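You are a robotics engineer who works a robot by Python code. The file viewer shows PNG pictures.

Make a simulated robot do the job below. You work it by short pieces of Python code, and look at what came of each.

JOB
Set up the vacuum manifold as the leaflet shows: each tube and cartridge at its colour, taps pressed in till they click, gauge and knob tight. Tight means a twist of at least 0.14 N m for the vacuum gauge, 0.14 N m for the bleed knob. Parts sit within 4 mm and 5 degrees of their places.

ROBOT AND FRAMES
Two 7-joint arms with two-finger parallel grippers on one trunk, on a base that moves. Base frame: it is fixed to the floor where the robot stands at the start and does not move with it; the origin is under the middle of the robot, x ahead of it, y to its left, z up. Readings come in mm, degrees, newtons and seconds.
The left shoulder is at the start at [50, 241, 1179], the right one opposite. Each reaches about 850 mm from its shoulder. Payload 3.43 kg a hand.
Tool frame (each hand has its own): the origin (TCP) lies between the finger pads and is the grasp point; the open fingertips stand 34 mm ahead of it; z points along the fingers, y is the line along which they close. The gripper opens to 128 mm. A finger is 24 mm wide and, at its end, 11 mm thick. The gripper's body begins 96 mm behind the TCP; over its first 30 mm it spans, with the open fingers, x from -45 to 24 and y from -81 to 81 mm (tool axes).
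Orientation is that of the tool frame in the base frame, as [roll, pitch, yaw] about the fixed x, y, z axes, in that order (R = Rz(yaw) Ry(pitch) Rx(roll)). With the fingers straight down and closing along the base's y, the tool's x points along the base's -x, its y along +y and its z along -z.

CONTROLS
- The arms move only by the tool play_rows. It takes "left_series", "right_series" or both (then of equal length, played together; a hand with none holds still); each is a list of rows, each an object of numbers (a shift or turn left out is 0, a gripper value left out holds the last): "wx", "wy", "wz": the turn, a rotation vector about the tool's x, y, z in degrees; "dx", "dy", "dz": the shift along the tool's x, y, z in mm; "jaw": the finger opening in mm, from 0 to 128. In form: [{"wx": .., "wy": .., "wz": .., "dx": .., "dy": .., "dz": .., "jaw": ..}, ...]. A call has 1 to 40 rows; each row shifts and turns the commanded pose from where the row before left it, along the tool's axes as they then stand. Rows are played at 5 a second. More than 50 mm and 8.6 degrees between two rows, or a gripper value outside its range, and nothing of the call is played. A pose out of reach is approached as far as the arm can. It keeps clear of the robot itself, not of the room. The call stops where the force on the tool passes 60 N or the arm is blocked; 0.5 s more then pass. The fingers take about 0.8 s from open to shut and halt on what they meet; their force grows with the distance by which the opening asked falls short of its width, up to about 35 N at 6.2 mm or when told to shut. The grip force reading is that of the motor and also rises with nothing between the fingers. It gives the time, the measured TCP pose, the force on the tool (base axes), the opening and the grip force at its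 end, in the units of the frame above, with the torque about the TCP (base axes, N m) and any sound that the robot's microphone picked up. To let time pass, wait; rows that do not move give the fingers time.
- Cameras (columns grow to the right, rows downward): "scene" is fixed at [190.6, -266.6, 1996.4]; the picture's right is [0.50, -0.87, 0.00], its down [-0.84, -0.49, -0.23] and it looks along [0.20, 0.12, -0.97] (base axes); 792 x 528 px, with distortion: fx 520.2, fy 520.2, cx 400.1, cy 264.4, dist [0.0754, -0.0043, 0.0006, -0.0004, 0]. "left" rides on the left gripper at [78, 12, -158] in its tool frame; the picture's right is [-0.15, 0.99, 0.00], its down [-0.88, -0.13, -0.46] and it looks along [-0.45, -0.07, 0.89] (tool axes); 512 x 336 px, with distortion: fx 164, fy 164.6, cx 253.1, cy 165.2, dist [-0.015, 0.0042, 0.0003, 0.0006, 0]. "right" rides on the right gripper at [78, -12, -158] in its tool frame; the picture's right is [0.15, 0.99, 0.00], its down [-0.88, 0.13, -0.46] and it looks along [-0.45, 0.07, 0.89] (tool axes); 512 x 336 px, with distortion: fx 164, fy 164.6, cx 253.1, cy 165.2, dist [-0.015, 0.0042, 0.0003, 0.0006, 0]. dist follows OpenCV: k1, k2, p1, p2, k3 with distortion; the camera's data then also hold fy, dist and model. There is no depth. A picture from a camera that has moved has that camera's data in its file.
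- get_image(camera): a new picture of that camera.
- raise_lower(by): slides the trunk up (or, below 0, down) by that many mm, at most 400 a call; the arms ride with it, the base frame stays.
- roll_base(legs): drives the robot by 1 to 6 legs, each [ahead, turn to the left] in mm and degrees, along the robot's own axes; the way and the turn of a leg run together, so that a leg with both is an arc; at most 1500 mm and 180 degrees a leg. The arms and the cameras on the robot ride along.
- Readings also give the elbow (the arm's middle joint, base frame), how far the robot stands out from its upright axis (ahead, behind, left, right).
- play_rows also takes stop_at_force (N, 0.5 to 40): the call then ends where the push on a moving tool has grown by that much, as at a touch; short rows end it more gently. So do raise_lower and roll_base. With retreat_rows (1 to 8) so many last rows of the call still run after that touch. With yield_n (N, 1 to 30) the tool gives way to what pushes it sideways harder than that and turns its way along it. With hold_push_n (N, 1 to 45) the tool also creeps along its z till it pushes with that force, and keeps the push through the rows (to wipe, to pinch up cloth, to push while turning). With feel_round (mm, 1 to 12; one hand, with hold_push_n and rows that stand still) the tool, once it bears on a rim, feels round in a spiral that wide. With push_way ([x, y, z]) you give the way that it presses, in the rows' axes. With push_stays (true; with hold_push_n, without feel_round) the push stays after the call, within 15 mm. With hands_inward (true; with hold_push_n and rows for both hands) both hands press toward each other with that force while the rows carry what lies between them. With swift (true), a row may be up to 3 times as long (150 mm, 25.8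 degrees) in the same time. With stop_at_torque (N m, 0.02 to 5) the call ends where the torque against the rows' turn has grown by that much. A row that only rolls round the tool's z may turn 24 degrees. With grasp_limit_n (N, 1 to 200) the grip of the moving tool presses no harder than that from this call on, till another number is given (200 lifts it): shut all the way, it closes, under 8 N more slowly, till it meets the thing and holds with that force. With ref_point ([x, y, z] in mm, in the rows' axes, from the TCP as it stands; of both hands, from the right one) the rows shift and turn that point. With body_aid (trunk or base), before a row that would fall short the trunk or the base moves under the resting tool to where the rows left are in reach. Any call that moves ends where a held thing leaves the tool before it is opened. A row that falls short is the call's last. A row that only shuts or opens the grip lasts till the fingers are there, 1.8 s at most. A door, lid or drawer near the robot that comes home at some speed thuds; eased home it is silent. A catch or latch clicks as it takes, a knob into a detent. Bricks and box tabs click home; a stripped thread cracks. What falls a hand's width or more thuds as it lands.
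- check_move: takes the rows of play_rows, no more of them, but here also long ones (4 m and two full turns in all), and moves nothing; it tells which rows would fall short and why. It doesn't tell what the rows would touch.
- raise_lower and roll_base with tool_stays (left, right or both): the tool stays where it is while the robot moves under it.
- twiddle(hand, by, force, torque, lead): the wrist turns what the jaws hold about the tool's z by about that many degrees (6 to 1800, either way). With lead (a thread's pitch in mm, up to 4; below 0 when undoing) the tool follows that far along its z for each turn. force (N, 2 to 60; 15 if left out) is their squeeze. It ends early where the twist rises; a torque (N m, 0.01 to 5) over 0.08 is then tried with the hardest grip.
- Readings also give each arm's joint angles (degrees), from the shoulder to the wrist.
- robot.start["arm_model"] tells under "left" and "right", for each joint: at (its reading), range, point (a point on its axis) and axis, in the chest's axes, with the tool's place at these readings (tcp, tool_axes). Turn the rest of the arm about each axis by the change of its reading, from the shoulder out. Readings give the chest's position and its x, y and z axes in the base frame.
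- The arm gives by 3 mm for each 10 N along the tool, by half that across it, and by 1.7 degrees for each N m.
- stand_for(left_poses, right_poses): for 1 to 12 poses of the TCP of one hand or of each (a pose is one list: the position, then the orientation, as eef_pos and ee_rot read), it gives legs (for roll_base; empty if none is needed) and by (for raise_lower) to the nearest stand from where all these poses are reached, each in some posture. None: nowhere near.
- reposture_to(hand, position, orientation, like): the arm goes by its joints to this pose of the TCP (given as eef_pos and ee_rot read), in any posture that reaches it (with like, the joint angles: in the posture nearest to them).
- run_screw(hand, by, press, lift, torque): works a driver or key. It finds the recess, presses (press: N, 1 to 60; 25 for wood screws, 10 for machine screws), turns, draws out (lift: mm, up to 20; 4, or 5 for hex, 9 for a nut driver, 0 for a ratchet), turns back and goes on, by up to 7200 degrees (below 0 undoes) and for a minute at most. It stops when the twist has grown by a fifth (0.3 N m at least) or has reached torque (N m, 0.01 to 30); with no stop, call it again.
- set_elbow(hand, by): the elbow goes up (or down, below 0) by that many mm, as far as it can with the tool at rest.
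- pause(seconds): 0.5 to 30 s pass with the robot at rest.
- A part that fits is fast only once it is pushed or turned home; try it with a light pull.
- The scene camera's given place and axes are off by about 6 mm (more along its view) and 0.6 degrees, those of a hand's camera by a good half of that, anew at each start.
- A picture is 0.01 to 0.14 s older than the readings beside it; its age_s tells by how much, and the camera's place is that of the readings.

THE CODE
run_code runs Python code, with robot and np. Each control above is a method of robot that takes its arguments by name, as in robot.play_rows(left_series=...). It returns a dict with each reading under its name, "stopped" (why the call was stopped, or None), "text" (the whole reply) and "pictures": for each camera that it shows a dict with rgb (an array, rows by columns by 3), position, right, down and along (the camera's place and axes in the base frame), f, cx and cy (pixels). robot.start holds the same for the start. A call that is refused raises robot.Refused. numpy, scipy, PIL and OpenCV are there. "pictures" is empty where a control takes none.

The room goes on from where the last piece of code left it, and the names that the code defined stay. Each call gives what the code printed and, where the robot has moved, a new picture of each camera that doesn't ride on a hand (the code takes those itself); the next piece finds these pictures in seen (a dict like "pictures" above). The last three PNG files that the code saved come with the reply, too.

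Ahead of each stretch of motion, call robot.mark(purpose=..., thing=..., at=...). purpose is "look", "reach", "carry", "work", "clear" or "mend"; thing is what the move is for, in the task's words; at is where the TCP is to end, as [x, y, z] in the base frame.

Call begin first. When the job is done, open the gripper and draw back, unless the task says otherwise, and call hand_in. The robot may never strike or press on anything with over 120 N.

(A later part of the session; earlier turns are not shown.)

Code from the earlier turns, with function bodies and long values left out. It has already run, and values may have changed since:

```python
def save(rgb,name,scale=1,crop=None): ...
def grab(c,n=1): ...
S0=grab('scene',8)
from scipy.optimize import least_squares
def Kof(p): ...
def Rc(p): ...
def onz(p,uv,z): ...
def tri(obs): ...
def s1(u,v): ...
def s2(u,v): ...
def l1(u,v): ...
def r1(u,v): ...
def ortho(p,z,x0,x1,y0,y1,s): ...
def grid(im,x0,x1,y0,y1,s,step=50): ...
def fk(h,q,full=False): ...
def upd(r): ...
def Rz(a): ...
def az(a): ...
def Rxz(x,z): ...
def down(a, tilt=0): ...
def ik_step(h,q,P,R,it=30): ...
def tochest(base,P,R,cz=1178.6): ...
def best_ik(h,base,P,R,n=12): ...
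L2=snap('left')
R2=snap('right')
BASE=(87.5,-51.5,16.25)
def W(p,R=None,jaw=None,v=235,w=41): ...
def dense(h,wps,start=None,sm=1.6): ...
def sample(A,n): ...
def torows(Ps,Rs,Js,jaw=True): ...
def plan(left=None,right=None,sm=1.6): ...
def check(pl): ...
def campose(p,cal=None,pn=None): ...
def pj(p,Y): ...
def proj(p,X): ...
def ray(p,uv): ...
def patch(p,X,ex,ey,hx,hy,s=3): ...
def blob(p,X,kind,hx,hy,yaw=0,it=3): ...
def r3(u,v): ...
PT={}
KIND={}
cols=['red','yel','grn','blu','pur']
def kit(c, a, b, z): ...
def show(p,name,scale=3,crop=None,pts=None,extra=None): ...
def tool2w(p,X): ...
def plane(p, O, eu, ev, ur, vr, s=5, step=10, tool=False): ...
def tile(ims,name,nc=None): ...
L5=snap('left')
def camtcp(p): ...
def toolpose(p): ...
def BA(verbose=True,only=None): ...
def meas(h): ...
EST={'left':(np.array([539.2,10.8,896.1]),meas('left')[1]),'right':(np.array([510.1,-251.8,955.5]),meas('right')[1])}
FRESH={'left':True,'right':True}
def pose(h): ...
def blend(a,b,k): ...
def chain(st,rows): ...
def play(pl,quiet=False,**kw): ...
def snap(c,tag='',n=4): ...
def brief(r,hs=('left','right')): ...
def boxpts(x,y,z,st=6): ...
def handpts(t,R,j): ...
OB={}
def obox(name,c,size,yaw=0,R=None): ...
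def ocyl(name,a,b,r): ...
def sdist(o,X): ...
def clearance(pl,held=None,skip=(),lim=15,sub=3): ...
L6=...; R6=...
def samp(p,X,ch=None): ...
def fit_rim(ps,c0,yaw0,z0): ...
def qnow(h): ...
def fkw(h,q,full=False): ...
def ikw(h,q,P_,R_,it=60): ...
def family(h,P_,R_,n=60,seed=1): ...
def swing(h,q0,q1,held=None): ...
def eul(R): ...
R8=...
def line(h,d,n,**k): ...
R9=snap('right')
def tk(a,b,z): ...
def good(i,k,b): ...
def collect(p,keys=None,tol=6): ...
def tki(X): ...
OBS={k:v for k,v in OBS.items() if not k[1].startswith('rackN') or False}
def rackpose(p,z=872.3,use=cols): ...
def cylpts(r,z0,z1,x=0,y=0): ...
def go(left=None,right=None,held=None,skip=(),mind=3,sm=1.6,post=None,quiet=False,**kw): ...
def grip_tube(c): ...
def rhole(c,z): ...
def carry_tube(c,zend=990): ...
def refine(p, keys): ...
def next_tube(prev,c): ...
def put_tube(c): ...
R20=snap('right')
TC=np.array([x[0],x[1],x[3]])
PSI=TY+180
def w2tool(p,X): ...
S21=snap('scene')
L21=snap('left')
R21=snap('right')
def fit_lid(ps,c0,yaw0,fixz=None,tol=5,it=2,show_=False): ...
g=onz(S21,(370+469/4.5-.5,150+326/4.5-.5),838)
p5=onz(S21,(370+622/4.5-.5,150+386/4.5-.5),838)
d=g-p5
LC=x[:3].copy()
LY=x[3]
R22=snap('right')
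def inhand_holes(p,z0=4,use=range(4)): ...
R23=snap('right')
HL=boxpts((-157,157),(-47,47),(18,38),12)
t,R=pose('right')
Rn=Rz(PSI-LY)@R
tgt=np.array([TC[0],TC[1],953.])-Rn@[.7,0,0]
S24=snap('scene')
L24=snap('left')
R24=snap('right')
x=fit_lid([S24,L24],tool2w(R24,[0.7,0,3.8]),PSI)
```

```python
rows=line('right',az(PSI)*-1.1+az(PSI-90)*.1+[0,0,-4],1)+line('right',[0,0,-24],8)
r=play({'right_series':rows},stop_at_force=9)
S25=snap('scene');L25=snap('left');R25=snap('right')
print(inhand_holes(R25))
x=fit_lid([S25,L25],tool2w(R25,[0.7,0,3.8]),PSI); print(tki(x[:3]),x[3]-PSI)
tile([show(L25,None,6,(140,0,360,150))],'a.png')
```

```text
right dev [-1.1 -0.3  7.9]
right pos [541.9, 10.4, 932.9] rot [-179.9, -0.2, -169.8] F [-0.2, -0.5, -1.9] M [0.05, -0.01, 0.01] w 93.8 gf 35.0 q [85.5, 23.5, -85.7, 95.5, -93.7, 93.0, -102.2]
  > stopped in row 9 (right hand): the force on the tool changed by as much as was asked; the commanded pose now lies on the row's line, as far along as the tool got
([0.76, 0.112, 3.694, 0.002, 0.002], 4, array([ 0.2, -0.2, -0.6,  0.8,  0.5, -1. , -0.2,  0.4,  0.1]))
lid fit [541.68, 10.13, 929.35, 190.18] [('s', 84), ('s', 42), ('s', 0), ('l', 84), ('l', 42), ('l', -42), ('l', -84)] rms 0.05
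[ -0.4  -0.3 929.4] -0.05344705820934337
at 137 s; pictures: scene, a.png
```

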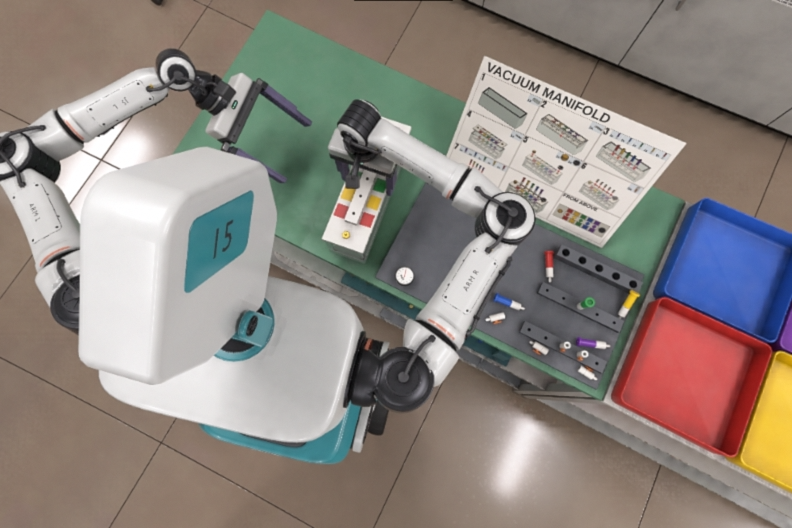

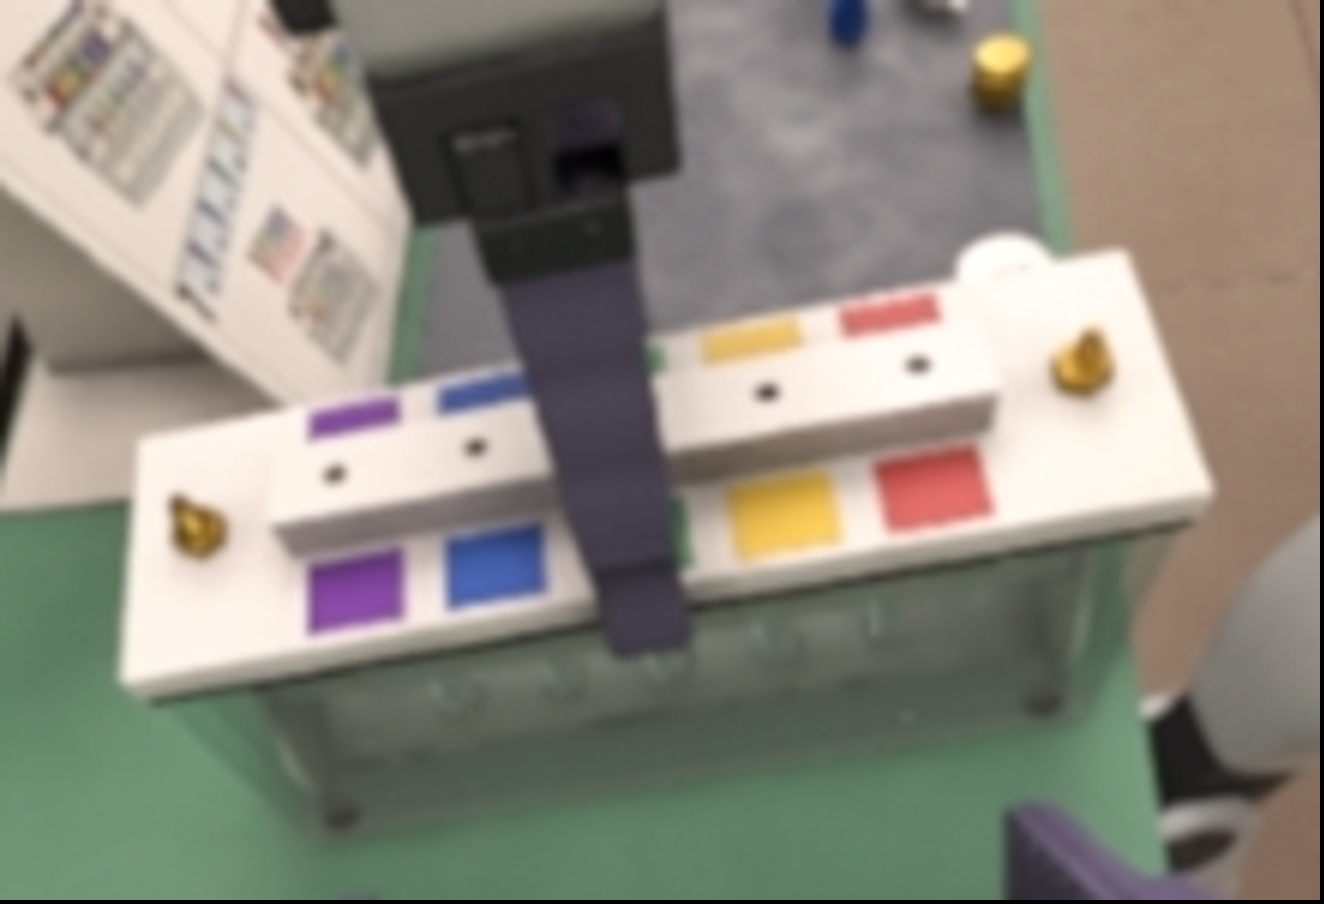

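```python
LC=x[:3].copy();LY=x[3]
def ld(a,b,z): return np.array([LC[0],LC[1],z])+az(LY)*a+az(LY-90)*b
def ldi(X): v=np.array(X)-[LC[0],LC[1],0]; return np.array([v@az(LY),v@az(LY-90),v[2]])
obox('lid',ld(0,0,909.4),[314,94,12],LY); obox('ridge',ld(0,0,922.4),[208,28,14],LY)
for k in [k for k in OB if k.startswith('in') or k=='rack']: OB.pop(k)
def side(p,C,zr,w=30,s=8,step=5):
    o,_=campose(p); d=np.array(C,float)[:2]-o[:2]; a=np.degrees(np.arctan2(d[1],d[0]))
    return plane(p,[C[0],C[1],0],az(a-90),[0,0,1],(-w,w),zr,s,step)
KN=np.array([408,-311,826.])
tile([plane(p,[0,0,826],[0,-1,0],[1,0,0],(290,335),(385,430),8,5) for p in (S0,R2,R6,R20,R21,L2,L6,R22)],'a.png',4)
tile([side(R22,PT['gauge'],(790,860)),side(R9 if 0 else L5,PT['gauge'],(790,860)),side(R20,KN,(790,860)),side(L25,ld(132,0,0),(895,945),20),side(L25,ld(-132,0,0),(895,945),20),side(R8,kit((613.4,-253.2),-132,0,0),(805,855),20)],'b.png',3)
```

```text
at 137 s; pictures: a.png, b.png
```

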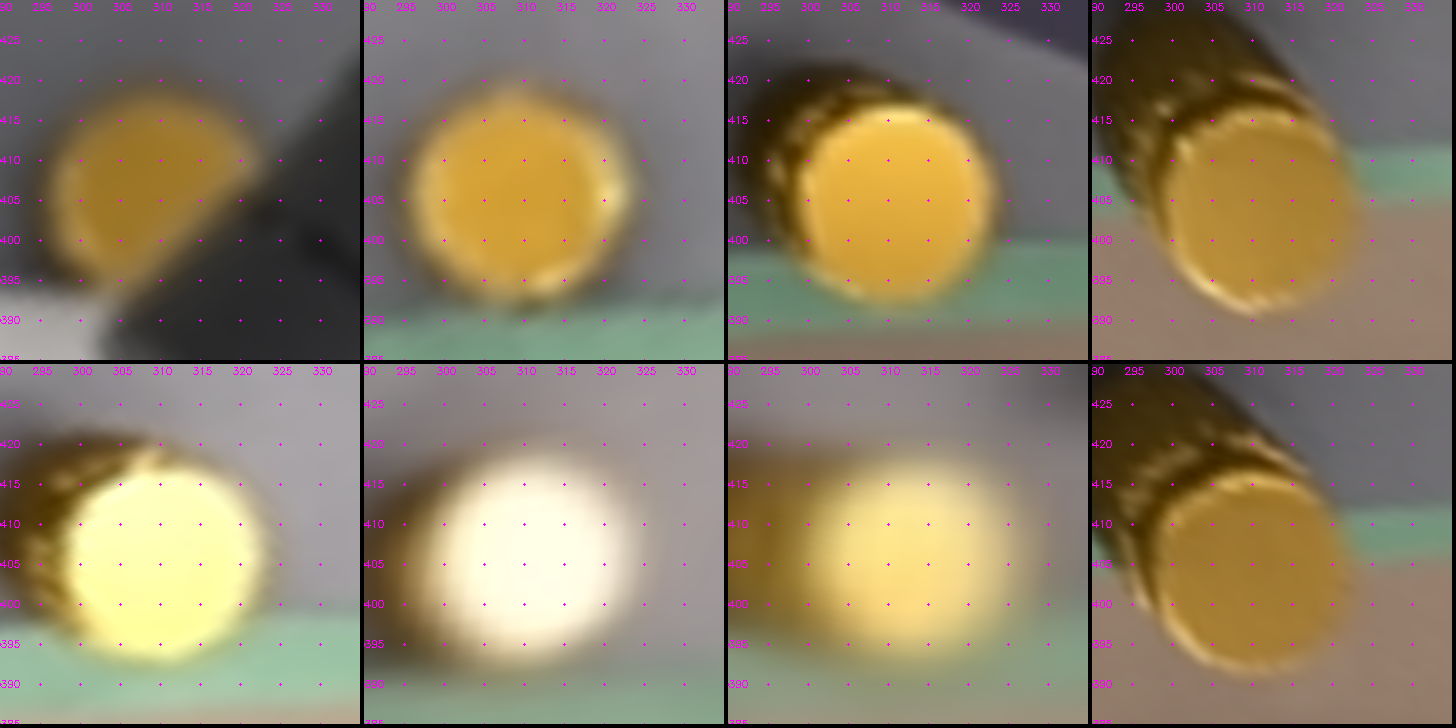

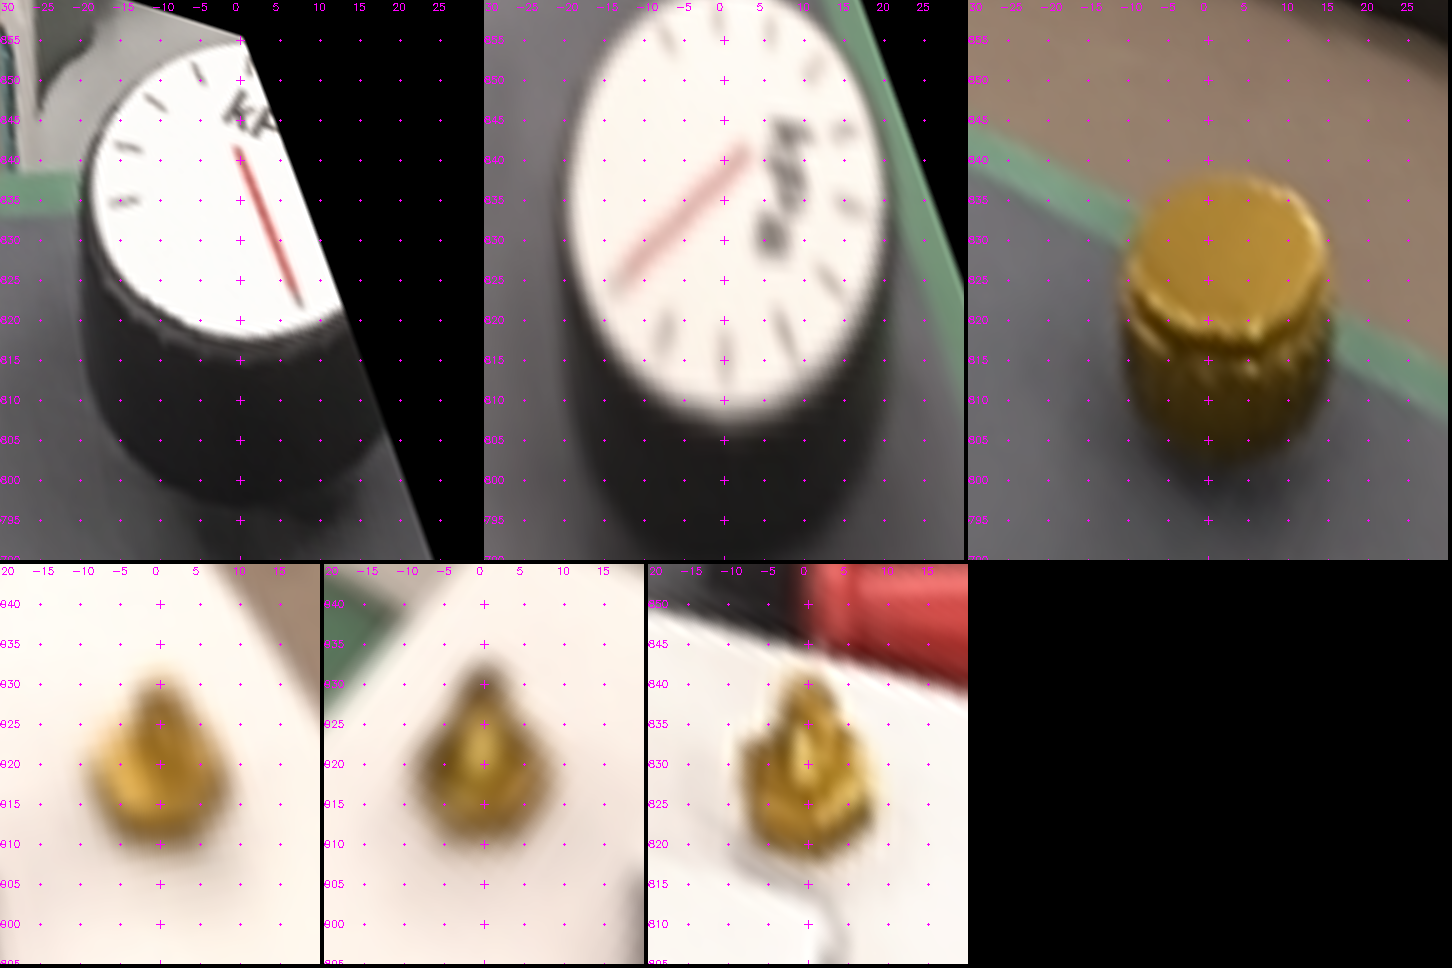

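```python
KN=np.array([405.7,-309.3,828.]); ocyl('knob',[KN[0],KN[1],804],KN,13.2); GA=PT['gauge'].copy(); ocyl('gauge',[GA[0],GA[1],804],GA,20.2)
t,R=pose('right')
for a in (150,100,60):
    pl=plan(right=[W(t+[0,0,55],R,v=150),W([430,-250,950],down(a)),W([KN[0],KN[1],890],down(a)),W([KN[0],KN[1],850],down(a),v=100)])
    check(pl); print(ikw('right',qnow('right'),[KN[0],KN[1],850],down(a)))
```

```text
check: 14 rows; right hand would fall short: row 10, 11 (row 10: joint 4 at its end (1 is at the shoulder); short by 29.0 mm and 1.0 degrees; another posture of the arm reaches the last pose; with body_aid the robot looks for a place from which the rows are in reach)
(array([  67.9,   94.4,  -94.8,  144. , -111.3,   73.2,  -81.1]), np.float64(0.1898199428313474))
check: 19 rows; right hand would fall short: row 15, 16 (row 15: joint 4 at its end (1 is at the shoulder); short by 30.0 mm and 2.0 degrees; another posture of the arm reaches the last pose; with body_aid the robot looks for a place from which the rows are in reach)
(array([  66.1,   94.4,  -93.1,  143.9, -111.3,   73. ,  -31.1]), np.float64(0.04139167661426522))
check: 24 rows; right hand would fall short: row 20, 21 (row 20: joint 4 at its end (1 is at the shoulder); short by 25.0 mm and 2.0 degrees; another posture of the arm reaches the last pose; with body_aid the robot looks for a place from which the rows are in reach)
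(array([  64.7,   94.4,  -91.8,  143.9, -111.3,   72.9,    9. ]), np.float64(0.012151260661425689))
at 137 s; pictures: scene
```

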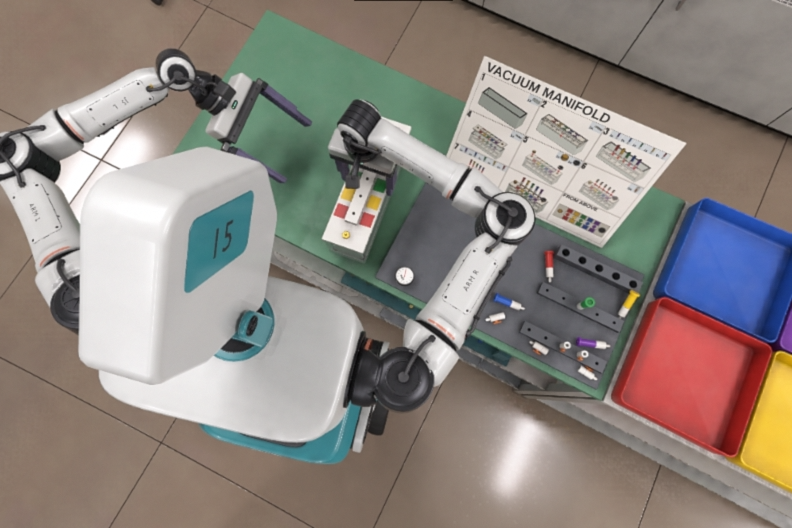

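```python
robot.mark(purpose='clear',thing='lid',at=[541.9,10.4,981])
r=play({'right_series':[dict(dz=.7,jaw=110)]},quiet=True)
z0={h:meas(h)[0][2] for h in EST}
r=upd(robot.raise_lower(by=48)); brief(r); print(r['chest position'],r['trunk travel left (down, up)'])
for h in EST: EST[h]=blend((EST[h][0]+[0,0,48],EST[h][1]),meas(h),.4); FRESH[h]=True
CZ=1228.
def fkw(h,q,full=False):
    P_,R_,pts,axs=fk(h,q,True); B=Rz(BASE[2]); c=np.array([BASE[0],BASE[1],CZ]); 
    return (B@P_+c,B@R_,pts@B.T+c) if full else (B@P_+c,B@R_)
def ikw(h,q,P_,R_,it=60): return ik_step(h,q,*tochest(BASE,P_,R_,CZ),it)
S26=snap('scene');L26=snap('left');R26=snap('right')
x=fit_lid([S26,L26,R26],LC,LY)
t,R=pose('right')
for a in (150,):
    pl=plan(right=[W(t+[-8,-40,4],R),W([465,-250,935],down(a),jaw=44),W([KN[0],KN[1],874],down(a)),W([KN[0],KN[1],850],down(a),v=80)])
    clearance(pl);check(pl); print(ikw('right',qnow('right'),[KN[0],KN[1],850],down(a)))
show(R26,'r.png');show(L26,'l.png')
```

```text
left pos [505.2, 190.4, 1023.0] rot [-179.5, -44.8, -80.8] F [-0.7, -0.5, 0.3] M [0.03, 0.02, -0.03] w 127.9 gf 0.0 q [77.9, 51.4, -79.3, 95.5, -59.5, 66.4, -61.2]
right pos [542.0, 10.1, 979.1] rot [-179.9, -0.2, -169.8] F [0.7, 0.7, 0.1] M [0.0, -0.01, 0.02] w 109.5 gf 0.0 q [85.5, 23.6, -85.8, 95.6, -93.7, 92.9, -102.1]
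[88.6, -50.5, 1223.2] [-396.0, 5.0]
lid fit [541.74, 10.49, 929.42, 190.12] [('s', 84), ('s', 42), ('s', 0), ('l', 84), ('l', 42), ('l', -42), ('l', -84), ('r', 84), ('r', 42), ('r', 0), ('r', -42), ('r', -84)] rms 0.14
clear: {('right', 'ridge'): (11.7, 3), ('right', 'knob'): (7.8, 11), ('right', 'mat'): (11.0, 12)}
check: 12 rows; every row is in reach
(array([  62.4,   89.7, -100.1,  139.1, -120.4,   66.5,  -77.9]), np.float64(0.23438154262514074))
at 139 s; pictures: scene, r.png, l.png
```

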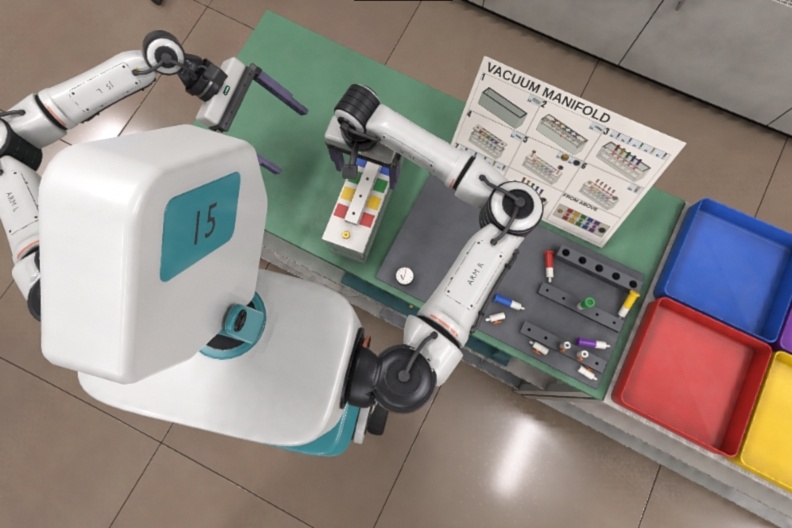

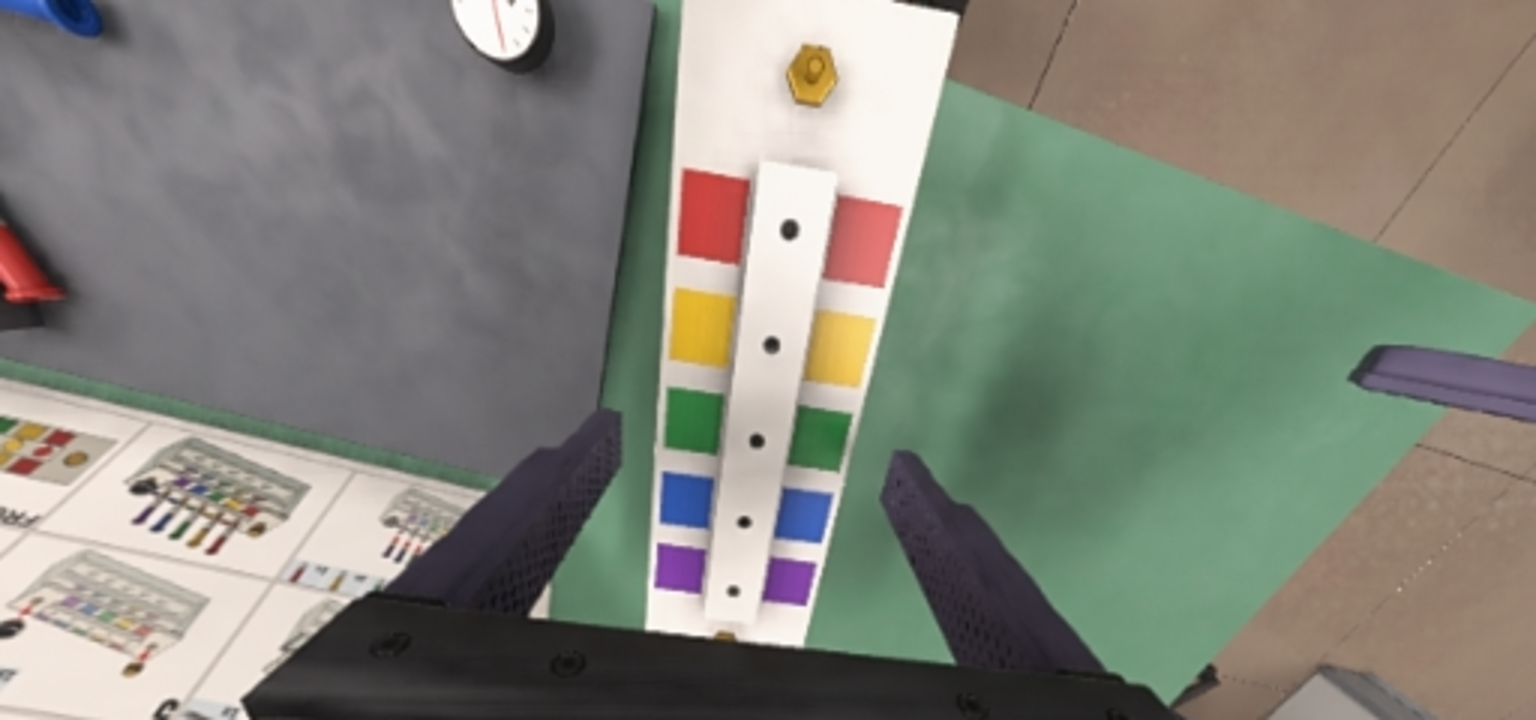

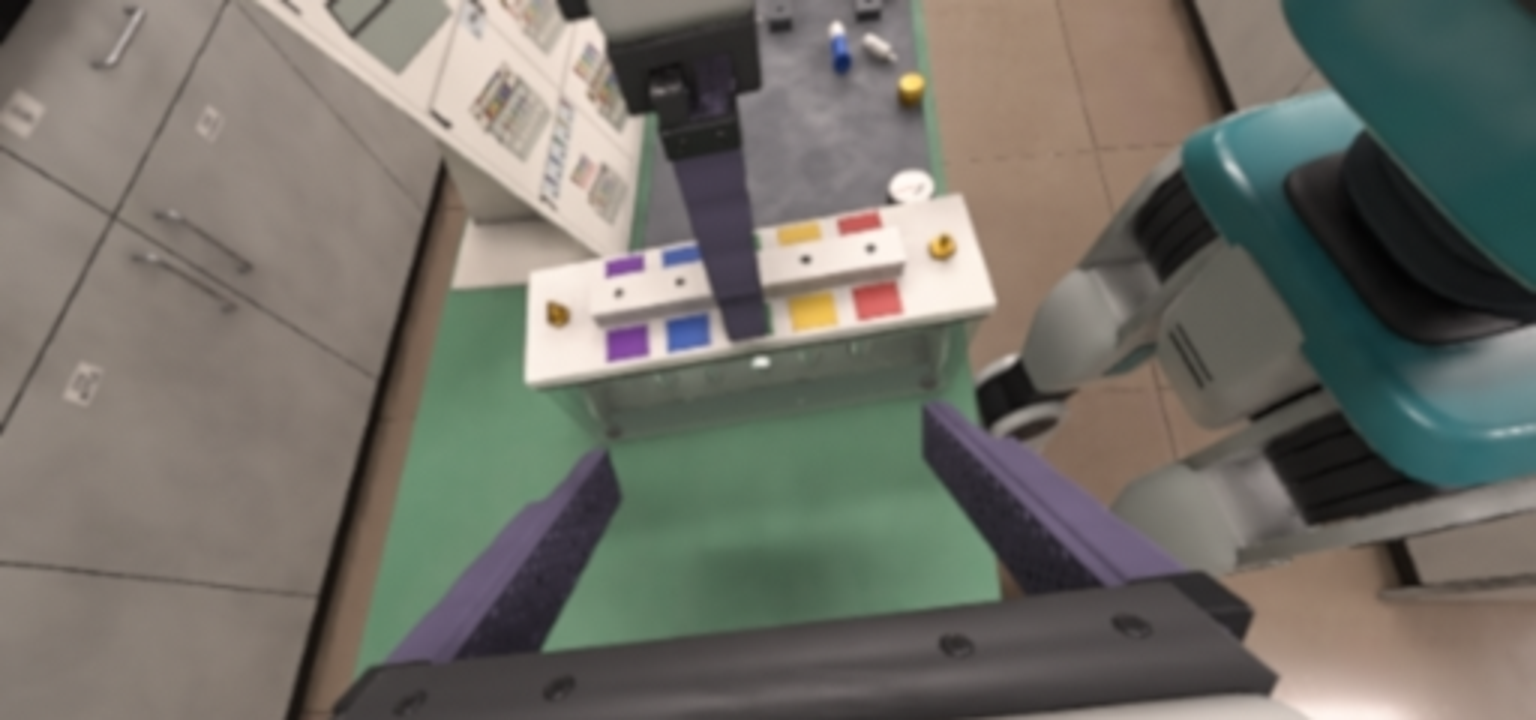

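```python
LC=x[:3].copy();LY=x[3]
for i,c in enumerate(cols): PT['lN'+c]=ld((2-i)*42,0,LC[2]);KIND['lN'+c]=('dark',8,8)
_collect=collect
def collect(p,keys=None,tol=6):
    got=_collect(p,keys,tol); out=[]
    for k in got:
        b=OBS[(p['id'],k)]
        if KIND[k][0]=='dark' and k[:2] in('lN','ts','cs') and not(20<b['area']<75): OBS.pop((p['id'],k))
        else: out.append(k)
    return out
lN=['lN'+c for c in cols]
for p in (S26,L26,R26): print(collect(p,lN+['ts0','cs0'],tol=2))
robot.mark(purpose='reach',thing='bleed knob',at=[KN[0],KN[1],850])
r=go(right=[W(t+[-8,-40,4],R),W([465,-250,935],down(150),jaw=44),W([KN[0],KN[1],874],down(150)),W([KN[0],KN[1],850],down(150),v=80)],post=('right',[dict(jaw=0)]),grasp_limit_n=200)
R27=snap('right'); show(R27,'r.png'); print(refine(R27,['gauge','ts0','ts1','cs0','cs1']))
tile([plane(R27,[0,0,22],[0,1,0],[1,0,0],(-25,25),(-25,25),12,5,tool=True)],'a.png')
```

```text
['lNred', 'lNyel', 'lNgrn', 'ts0', 'cs0']
['lNred', 'lNyel', 'lNblu', 'lNpur']
['lNred', 'lNyel', 'lNgrn', 'lNblu', 'lNpur']
clear: {('right', 'ridge'): (11.7, 3), ('right', 'knob'): (7.8, 11), ('right', 'mat'): (11.0, 12)}
check: 12 rows; every row is in reach
right dev [ 2.2 -0.9  1.3]
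right pos [407.9, -310.2, 851.3] rot [-179.8, -0.3, 150.3] F [-0.4, 1.0, 0.6] M [-0.02, -0.02, -0.02] w 25.0 gf 35.2 q [60.1, 90.4, -96.5, 139.3, -118.7, 67.2, -79.1]
1
at 143 s; pictures: scene, r.png, a.png
```

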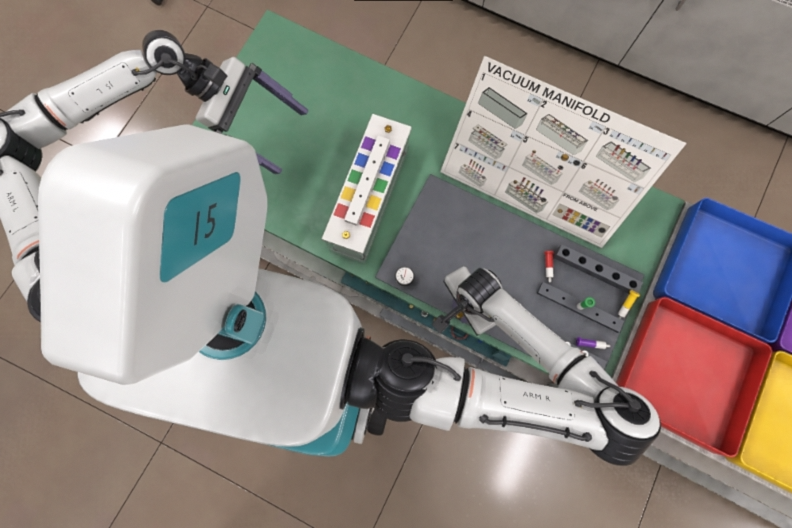

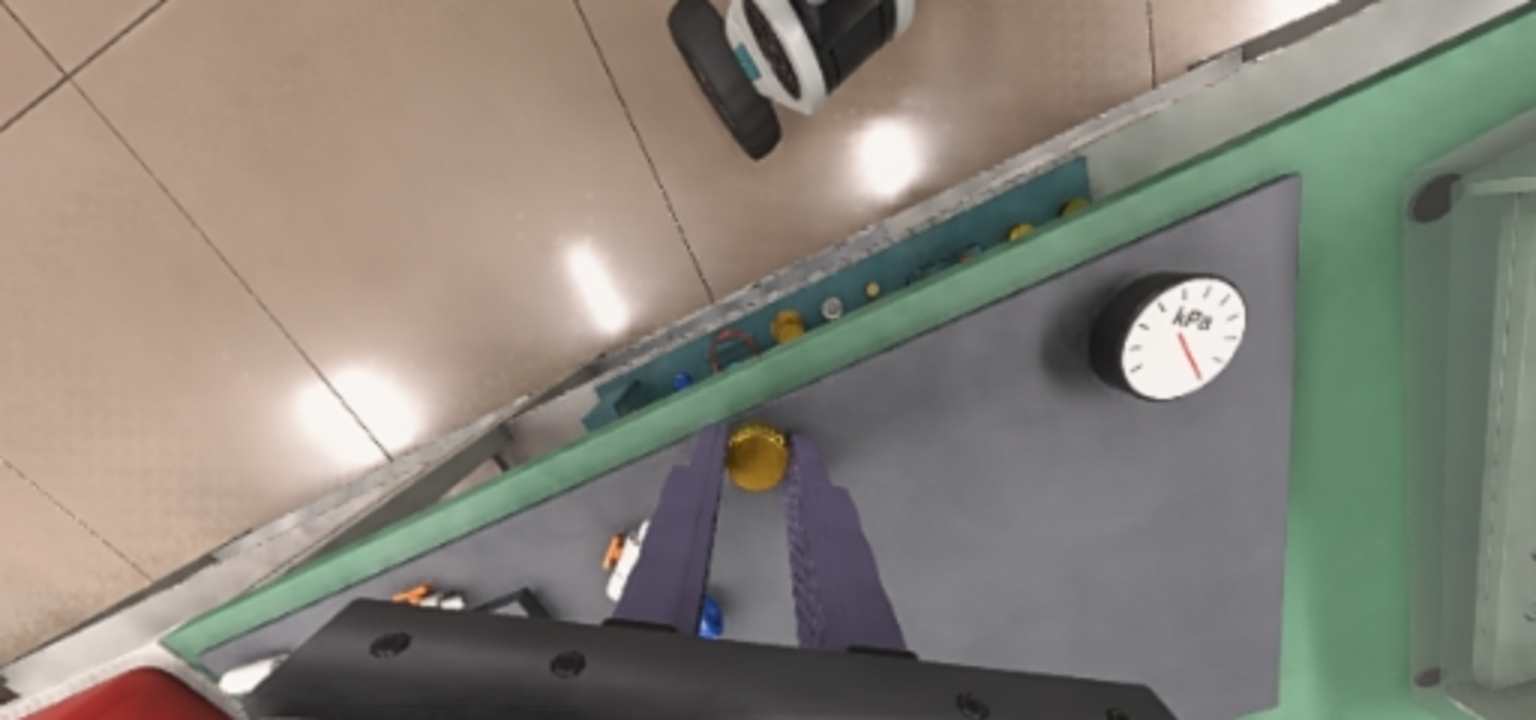

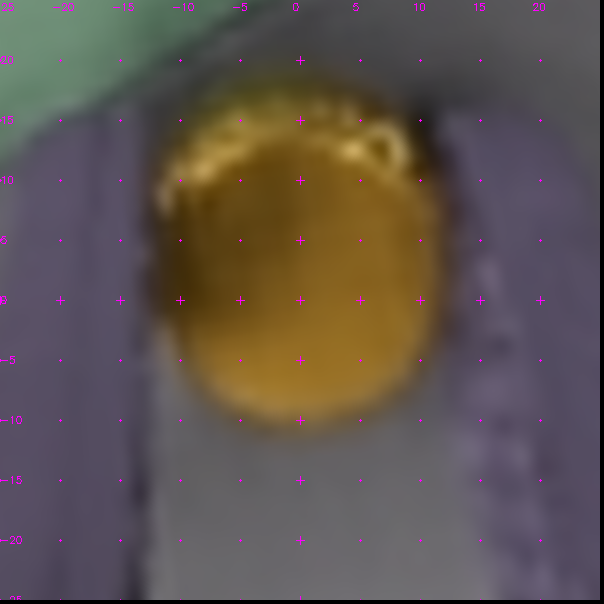

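```python
OB.pop('knob'); HK=cylpts(13,23,47,1.5)
ocyl('studR',ld(132,0,915),ld(132,0,930),4);ocyl('studP',ld(-132,0,915),ld(-132,0,931.5),4)
t,R=pose('right'); Rn=down(205); oK=np.array([1.5,0,0]); tgt=ld(132,0,983)-Rn@oK
robot.mark(purpose='carry',thing='bleed knob',at=[tgt[0],tgt[1],975])
r=go(right=[W(t+[2,0,16],R,v=80),W([455,-240,935],down(160)),W([425,-70,1002],down(197)),W(tgt+[0,0,14],Rn,v=160),W(tgt,Rn,v=70)],held={'right':HK},skip=['mat','table'],sm=2)
L28=snap('left');R28=snap('right'); show(R28,'r.png')
print(refine(R28,lN),refine(L28,lN))
print('knob axis by right picture',ldi(tool2w(R28,oK+[0,0,47])),'EST',ldi(EST['right'][0]+EST['right'][1]@(oK+[0,0,47])))
tile([plane(R28,[0,0,23],[0,1,0],[1,0,0],(-25,25),(-25,35),10,5,tool=True),side(L28,ld(132,0,0),(900,975),30,10)],'a.png')
```

```text
clear: {('right', 'studR'): (10.8, 13)}
check: 13 rows; every row is in reach
right dev [-0.7 -2.2  1.8]
right pos [412.5, -14.3, 984.8] rot [179.9, -0.1, -155.0] F [-0.9, -0.3, -0.1] M [0.02, -0.03, -0.03] w 24.9 gf 35.6 q [84.8, 25.2, -85.8, 122.1, -92.8, 94.1, -92.0]
0 5
knob axis by right picture [132.9  -0.8 937.6] EST [132.5  -0.5 937. ]
at 146 s; pictures: scene, r.png, a.png
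```

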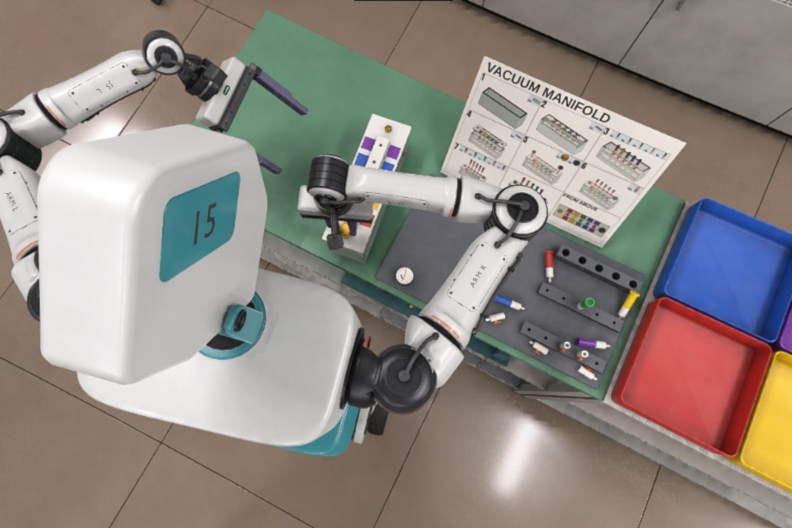

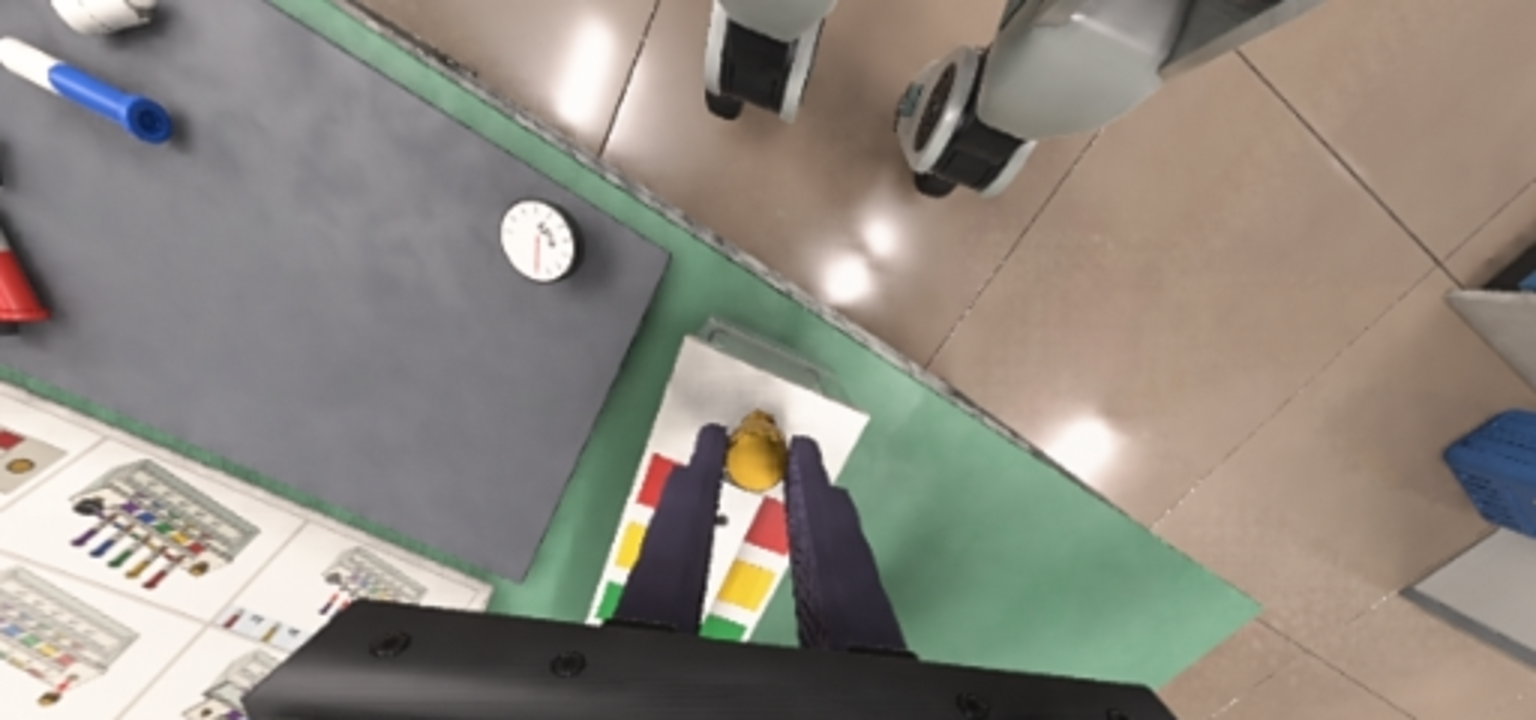

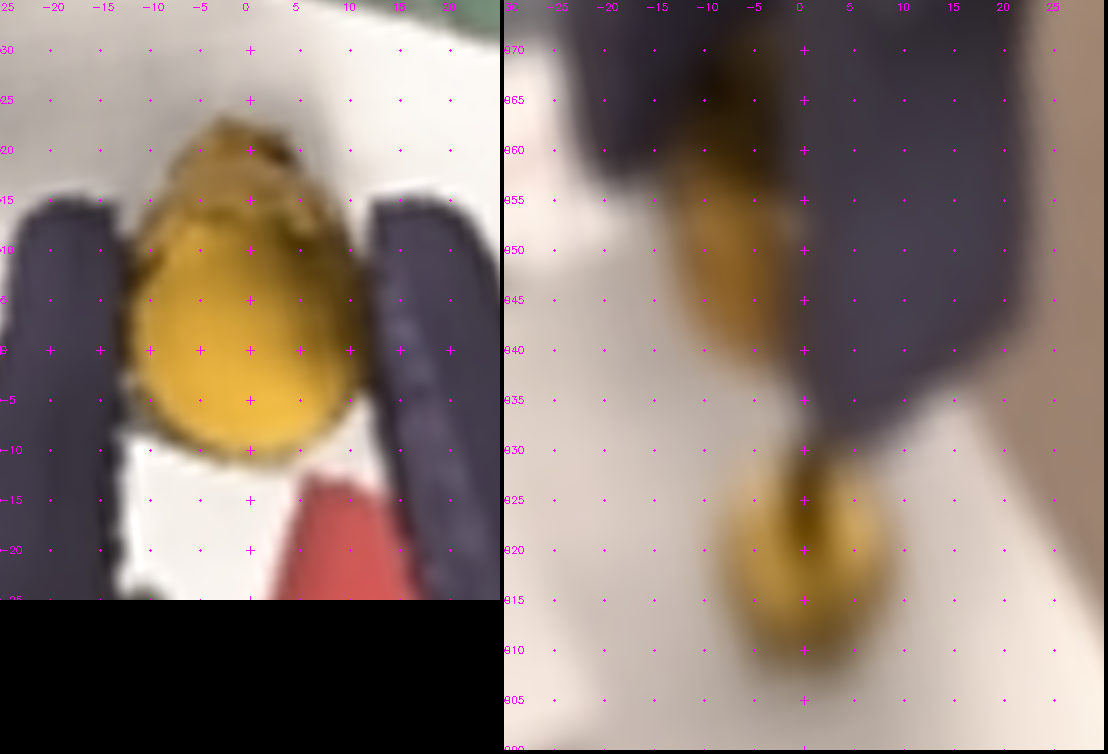

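```python
def edge(p,A,B,n,w=4,k=12,sign=-1):
    # offset along n of a bright-to-dark edge near the segment A-B
    A,B,n=map(np.array,(A,B,n)); s=np.linspace(0,1,k)[:,None,None]; o=np.arange(-w,w+.01,.1)
    v=samp(p,A+(B-A)*s+o[None,:,None]*n).mean(-1).mean(0); hi,lo=v[:8].mean(),v[-8:].mean()
    f=np.clip((v-lo)/(hi-lo),0,1); return o[0]+f.sum()*.1-.05,round(float(hi-lo))
ea,eb=az(LY),az(LY-90)
for p in (R26,R28):
    print(p['id'],'end',edge(p,ld(157,-40,915.4),ld(157,-22,915.4),ea),edge(p,ld(157,22,915.4),ld(157,40,915.4),ea),'F',edge(p,ld(110,-47,915.4),ld(150,-47,915.4),-eb),'B',edge(p,ld(110,47,915.4),ld(150,47,915.4),eb))
tile([plane(p,ld(132,0,z),az(LY+90)*-1,ea,(-55,55),(-55,35),7,5) for p,z in((R26,919.4),(R28,919.4))],'a.png')
```

```text
58 end (np.float64(-0.28276782035827636), -1) (np.float64(-0.5456772327423096), 179) F (np.float64(-0.12429718971252442), 126) B (np.float64(-0.35702805519104003), 123)
61 end (np.float64(1.1506840705871582), 85) (np.float64(0.7786027908325195), 119) F (np.float64(-0.8084755420684815), 109) B (np.float64(0.354172420501709), 71)
at 146 s; pictures: a.png
```

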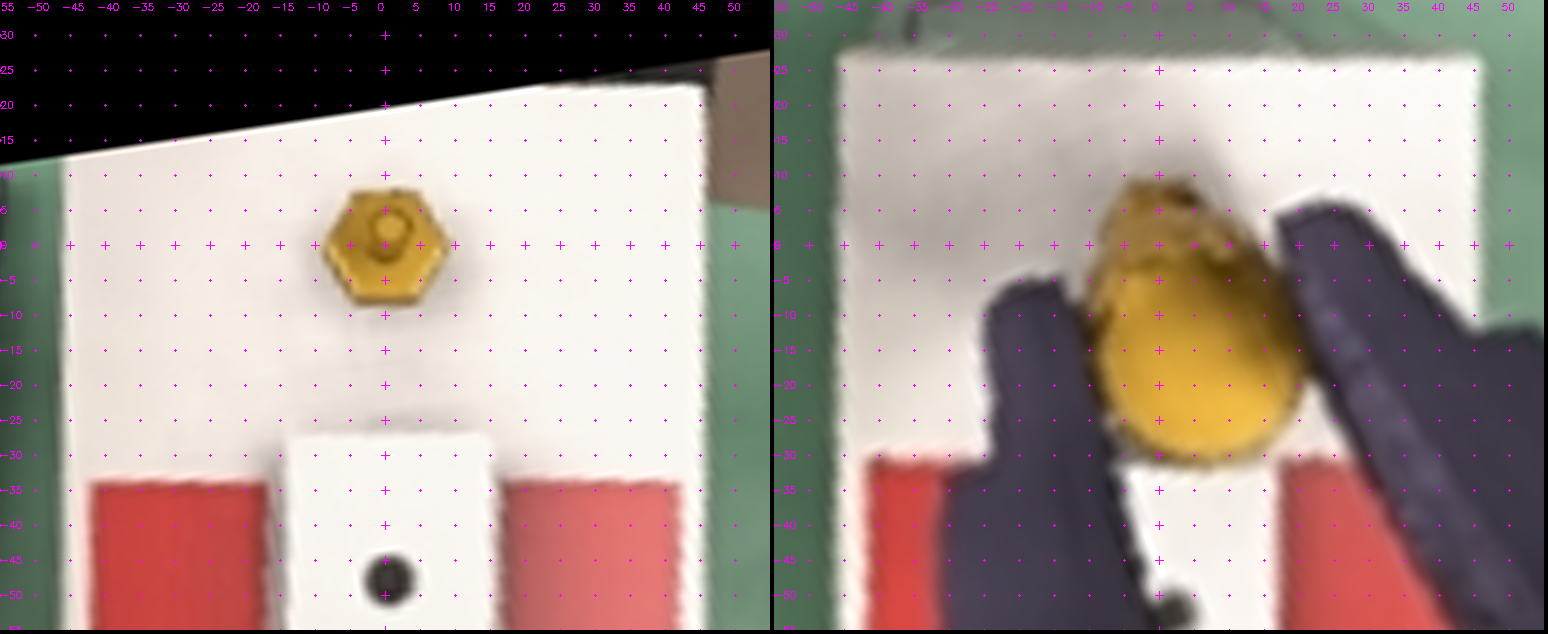

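```python
rows=line('right',ea*.4+eb*1.3+[0,0,-3],1)+line('right',[0,0,-18],9)
r=play({'right_series':rows},stop_at_force=5)
L29=snap('left');R29=snap('right')
print('boss bottom',ldi(tool2w(R29,oK+[0,0,47])))
tile([plane(R29,[0,0,23],[0,1,0],[1,0,0],(-25,25),(-25,35),10,5,tool=True),side(L29,ld(132,0,0),(900,975),30,10)],'a.png')
```

```text
right dev [ 2.2 -1.5  5.4]
right pos [414.3, -12.9, 968.4] rot [-180.0, -0.1, -155.1] F [0.0, 0.3, -0.1] M [-0.05, -0.04, 0.0] w 24.9 gf 35.1 q [83.1, 24.9, -87.7, 121.7, -95.6, 92.8, -92.0]
  > stopped in row 9 (right hand): the force on the tool changed by as much as was asked; the commanded pose now lies on the row's line, as far along as the tool got
boss bottom [132.3  -0.1 921.2]
at 148 s; pictures: scene, a.png
```

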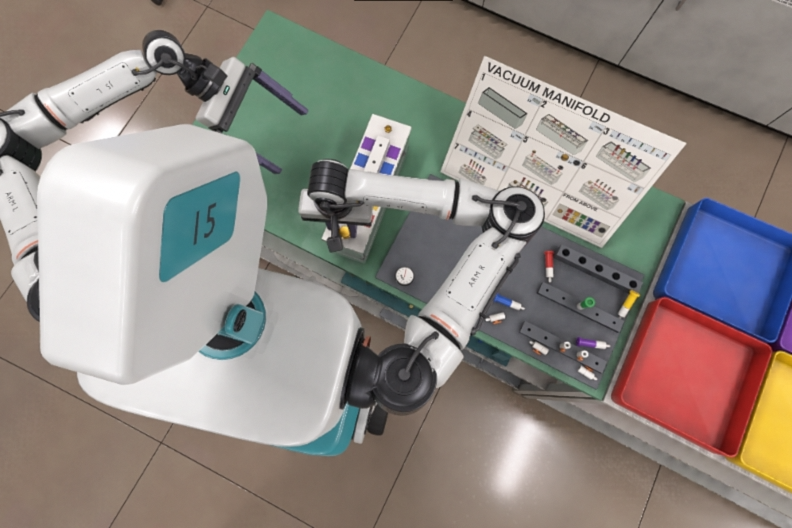

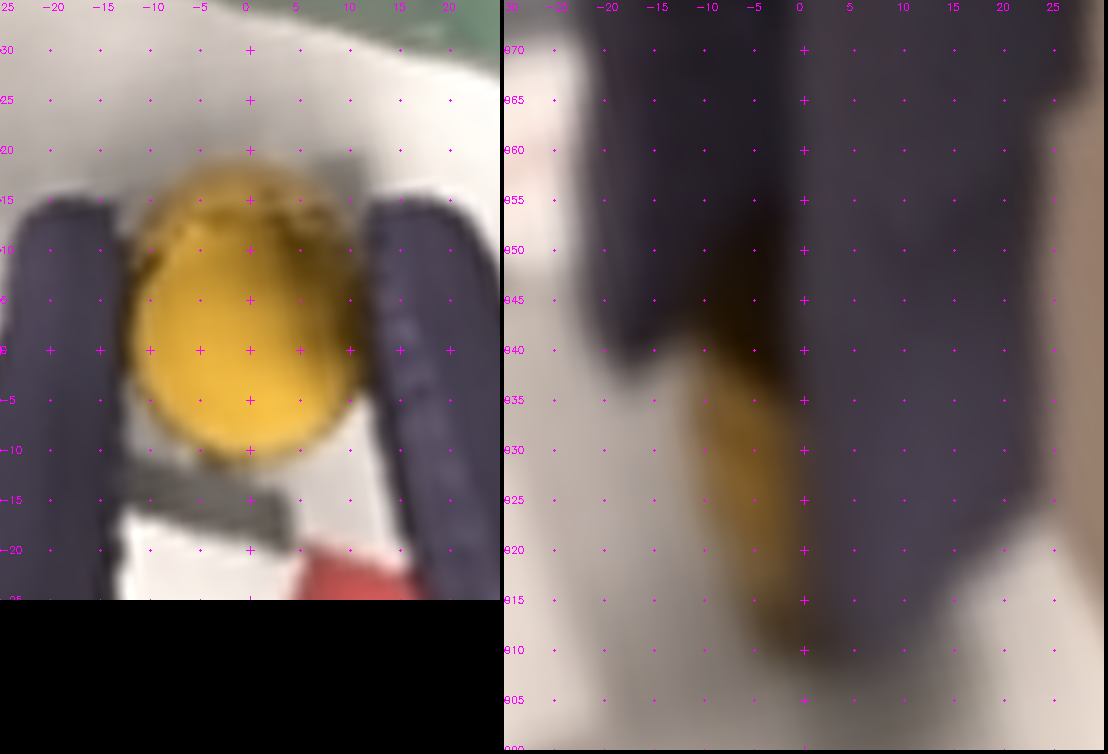

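```python
robot.mark(purpose='work',thing='bleed knob',at=[413,-13,966])
rows=[dict(wz=w) for w in [6,12]+[15]*12+[8,4]]
try:
    r=play({'right_series':rows},hold_push_n=4,stop_at_torque=0.1,grasp_limit_n=14,ref_point=[1.3,0,0])
except robot.Refused as e: print(e)
L30=snap('left');R30=snap('right'); print(refine(R30,lN),ldi(tool2w(R30,[0,0,0])))
tile([plane(R30,[0,0,23],[0,1,0],[1,0,0],(-25,25),(-25,35),10,5,tool=True),side(L30,ld(132,0,0),(900,975),30,10)],'a.png'); show(R30,'r.png')
```

```text
right dev [-3.9  0.4 -1.9]
right pos [408.8, -11.6, 966.4] rot [-179.9, 0.1, -5.2] F [-0.2, -0.5, 2.9] M [-0.01, 0.02, 0.03] w 24.9 gf 15.3 q [73.1, 23.8, -78.4, 122.4, -100.7, 101.8, 117.4]
3 [133.3   0.8 966.7]
at 152 s; pictures: scene, a.png, r.png
```

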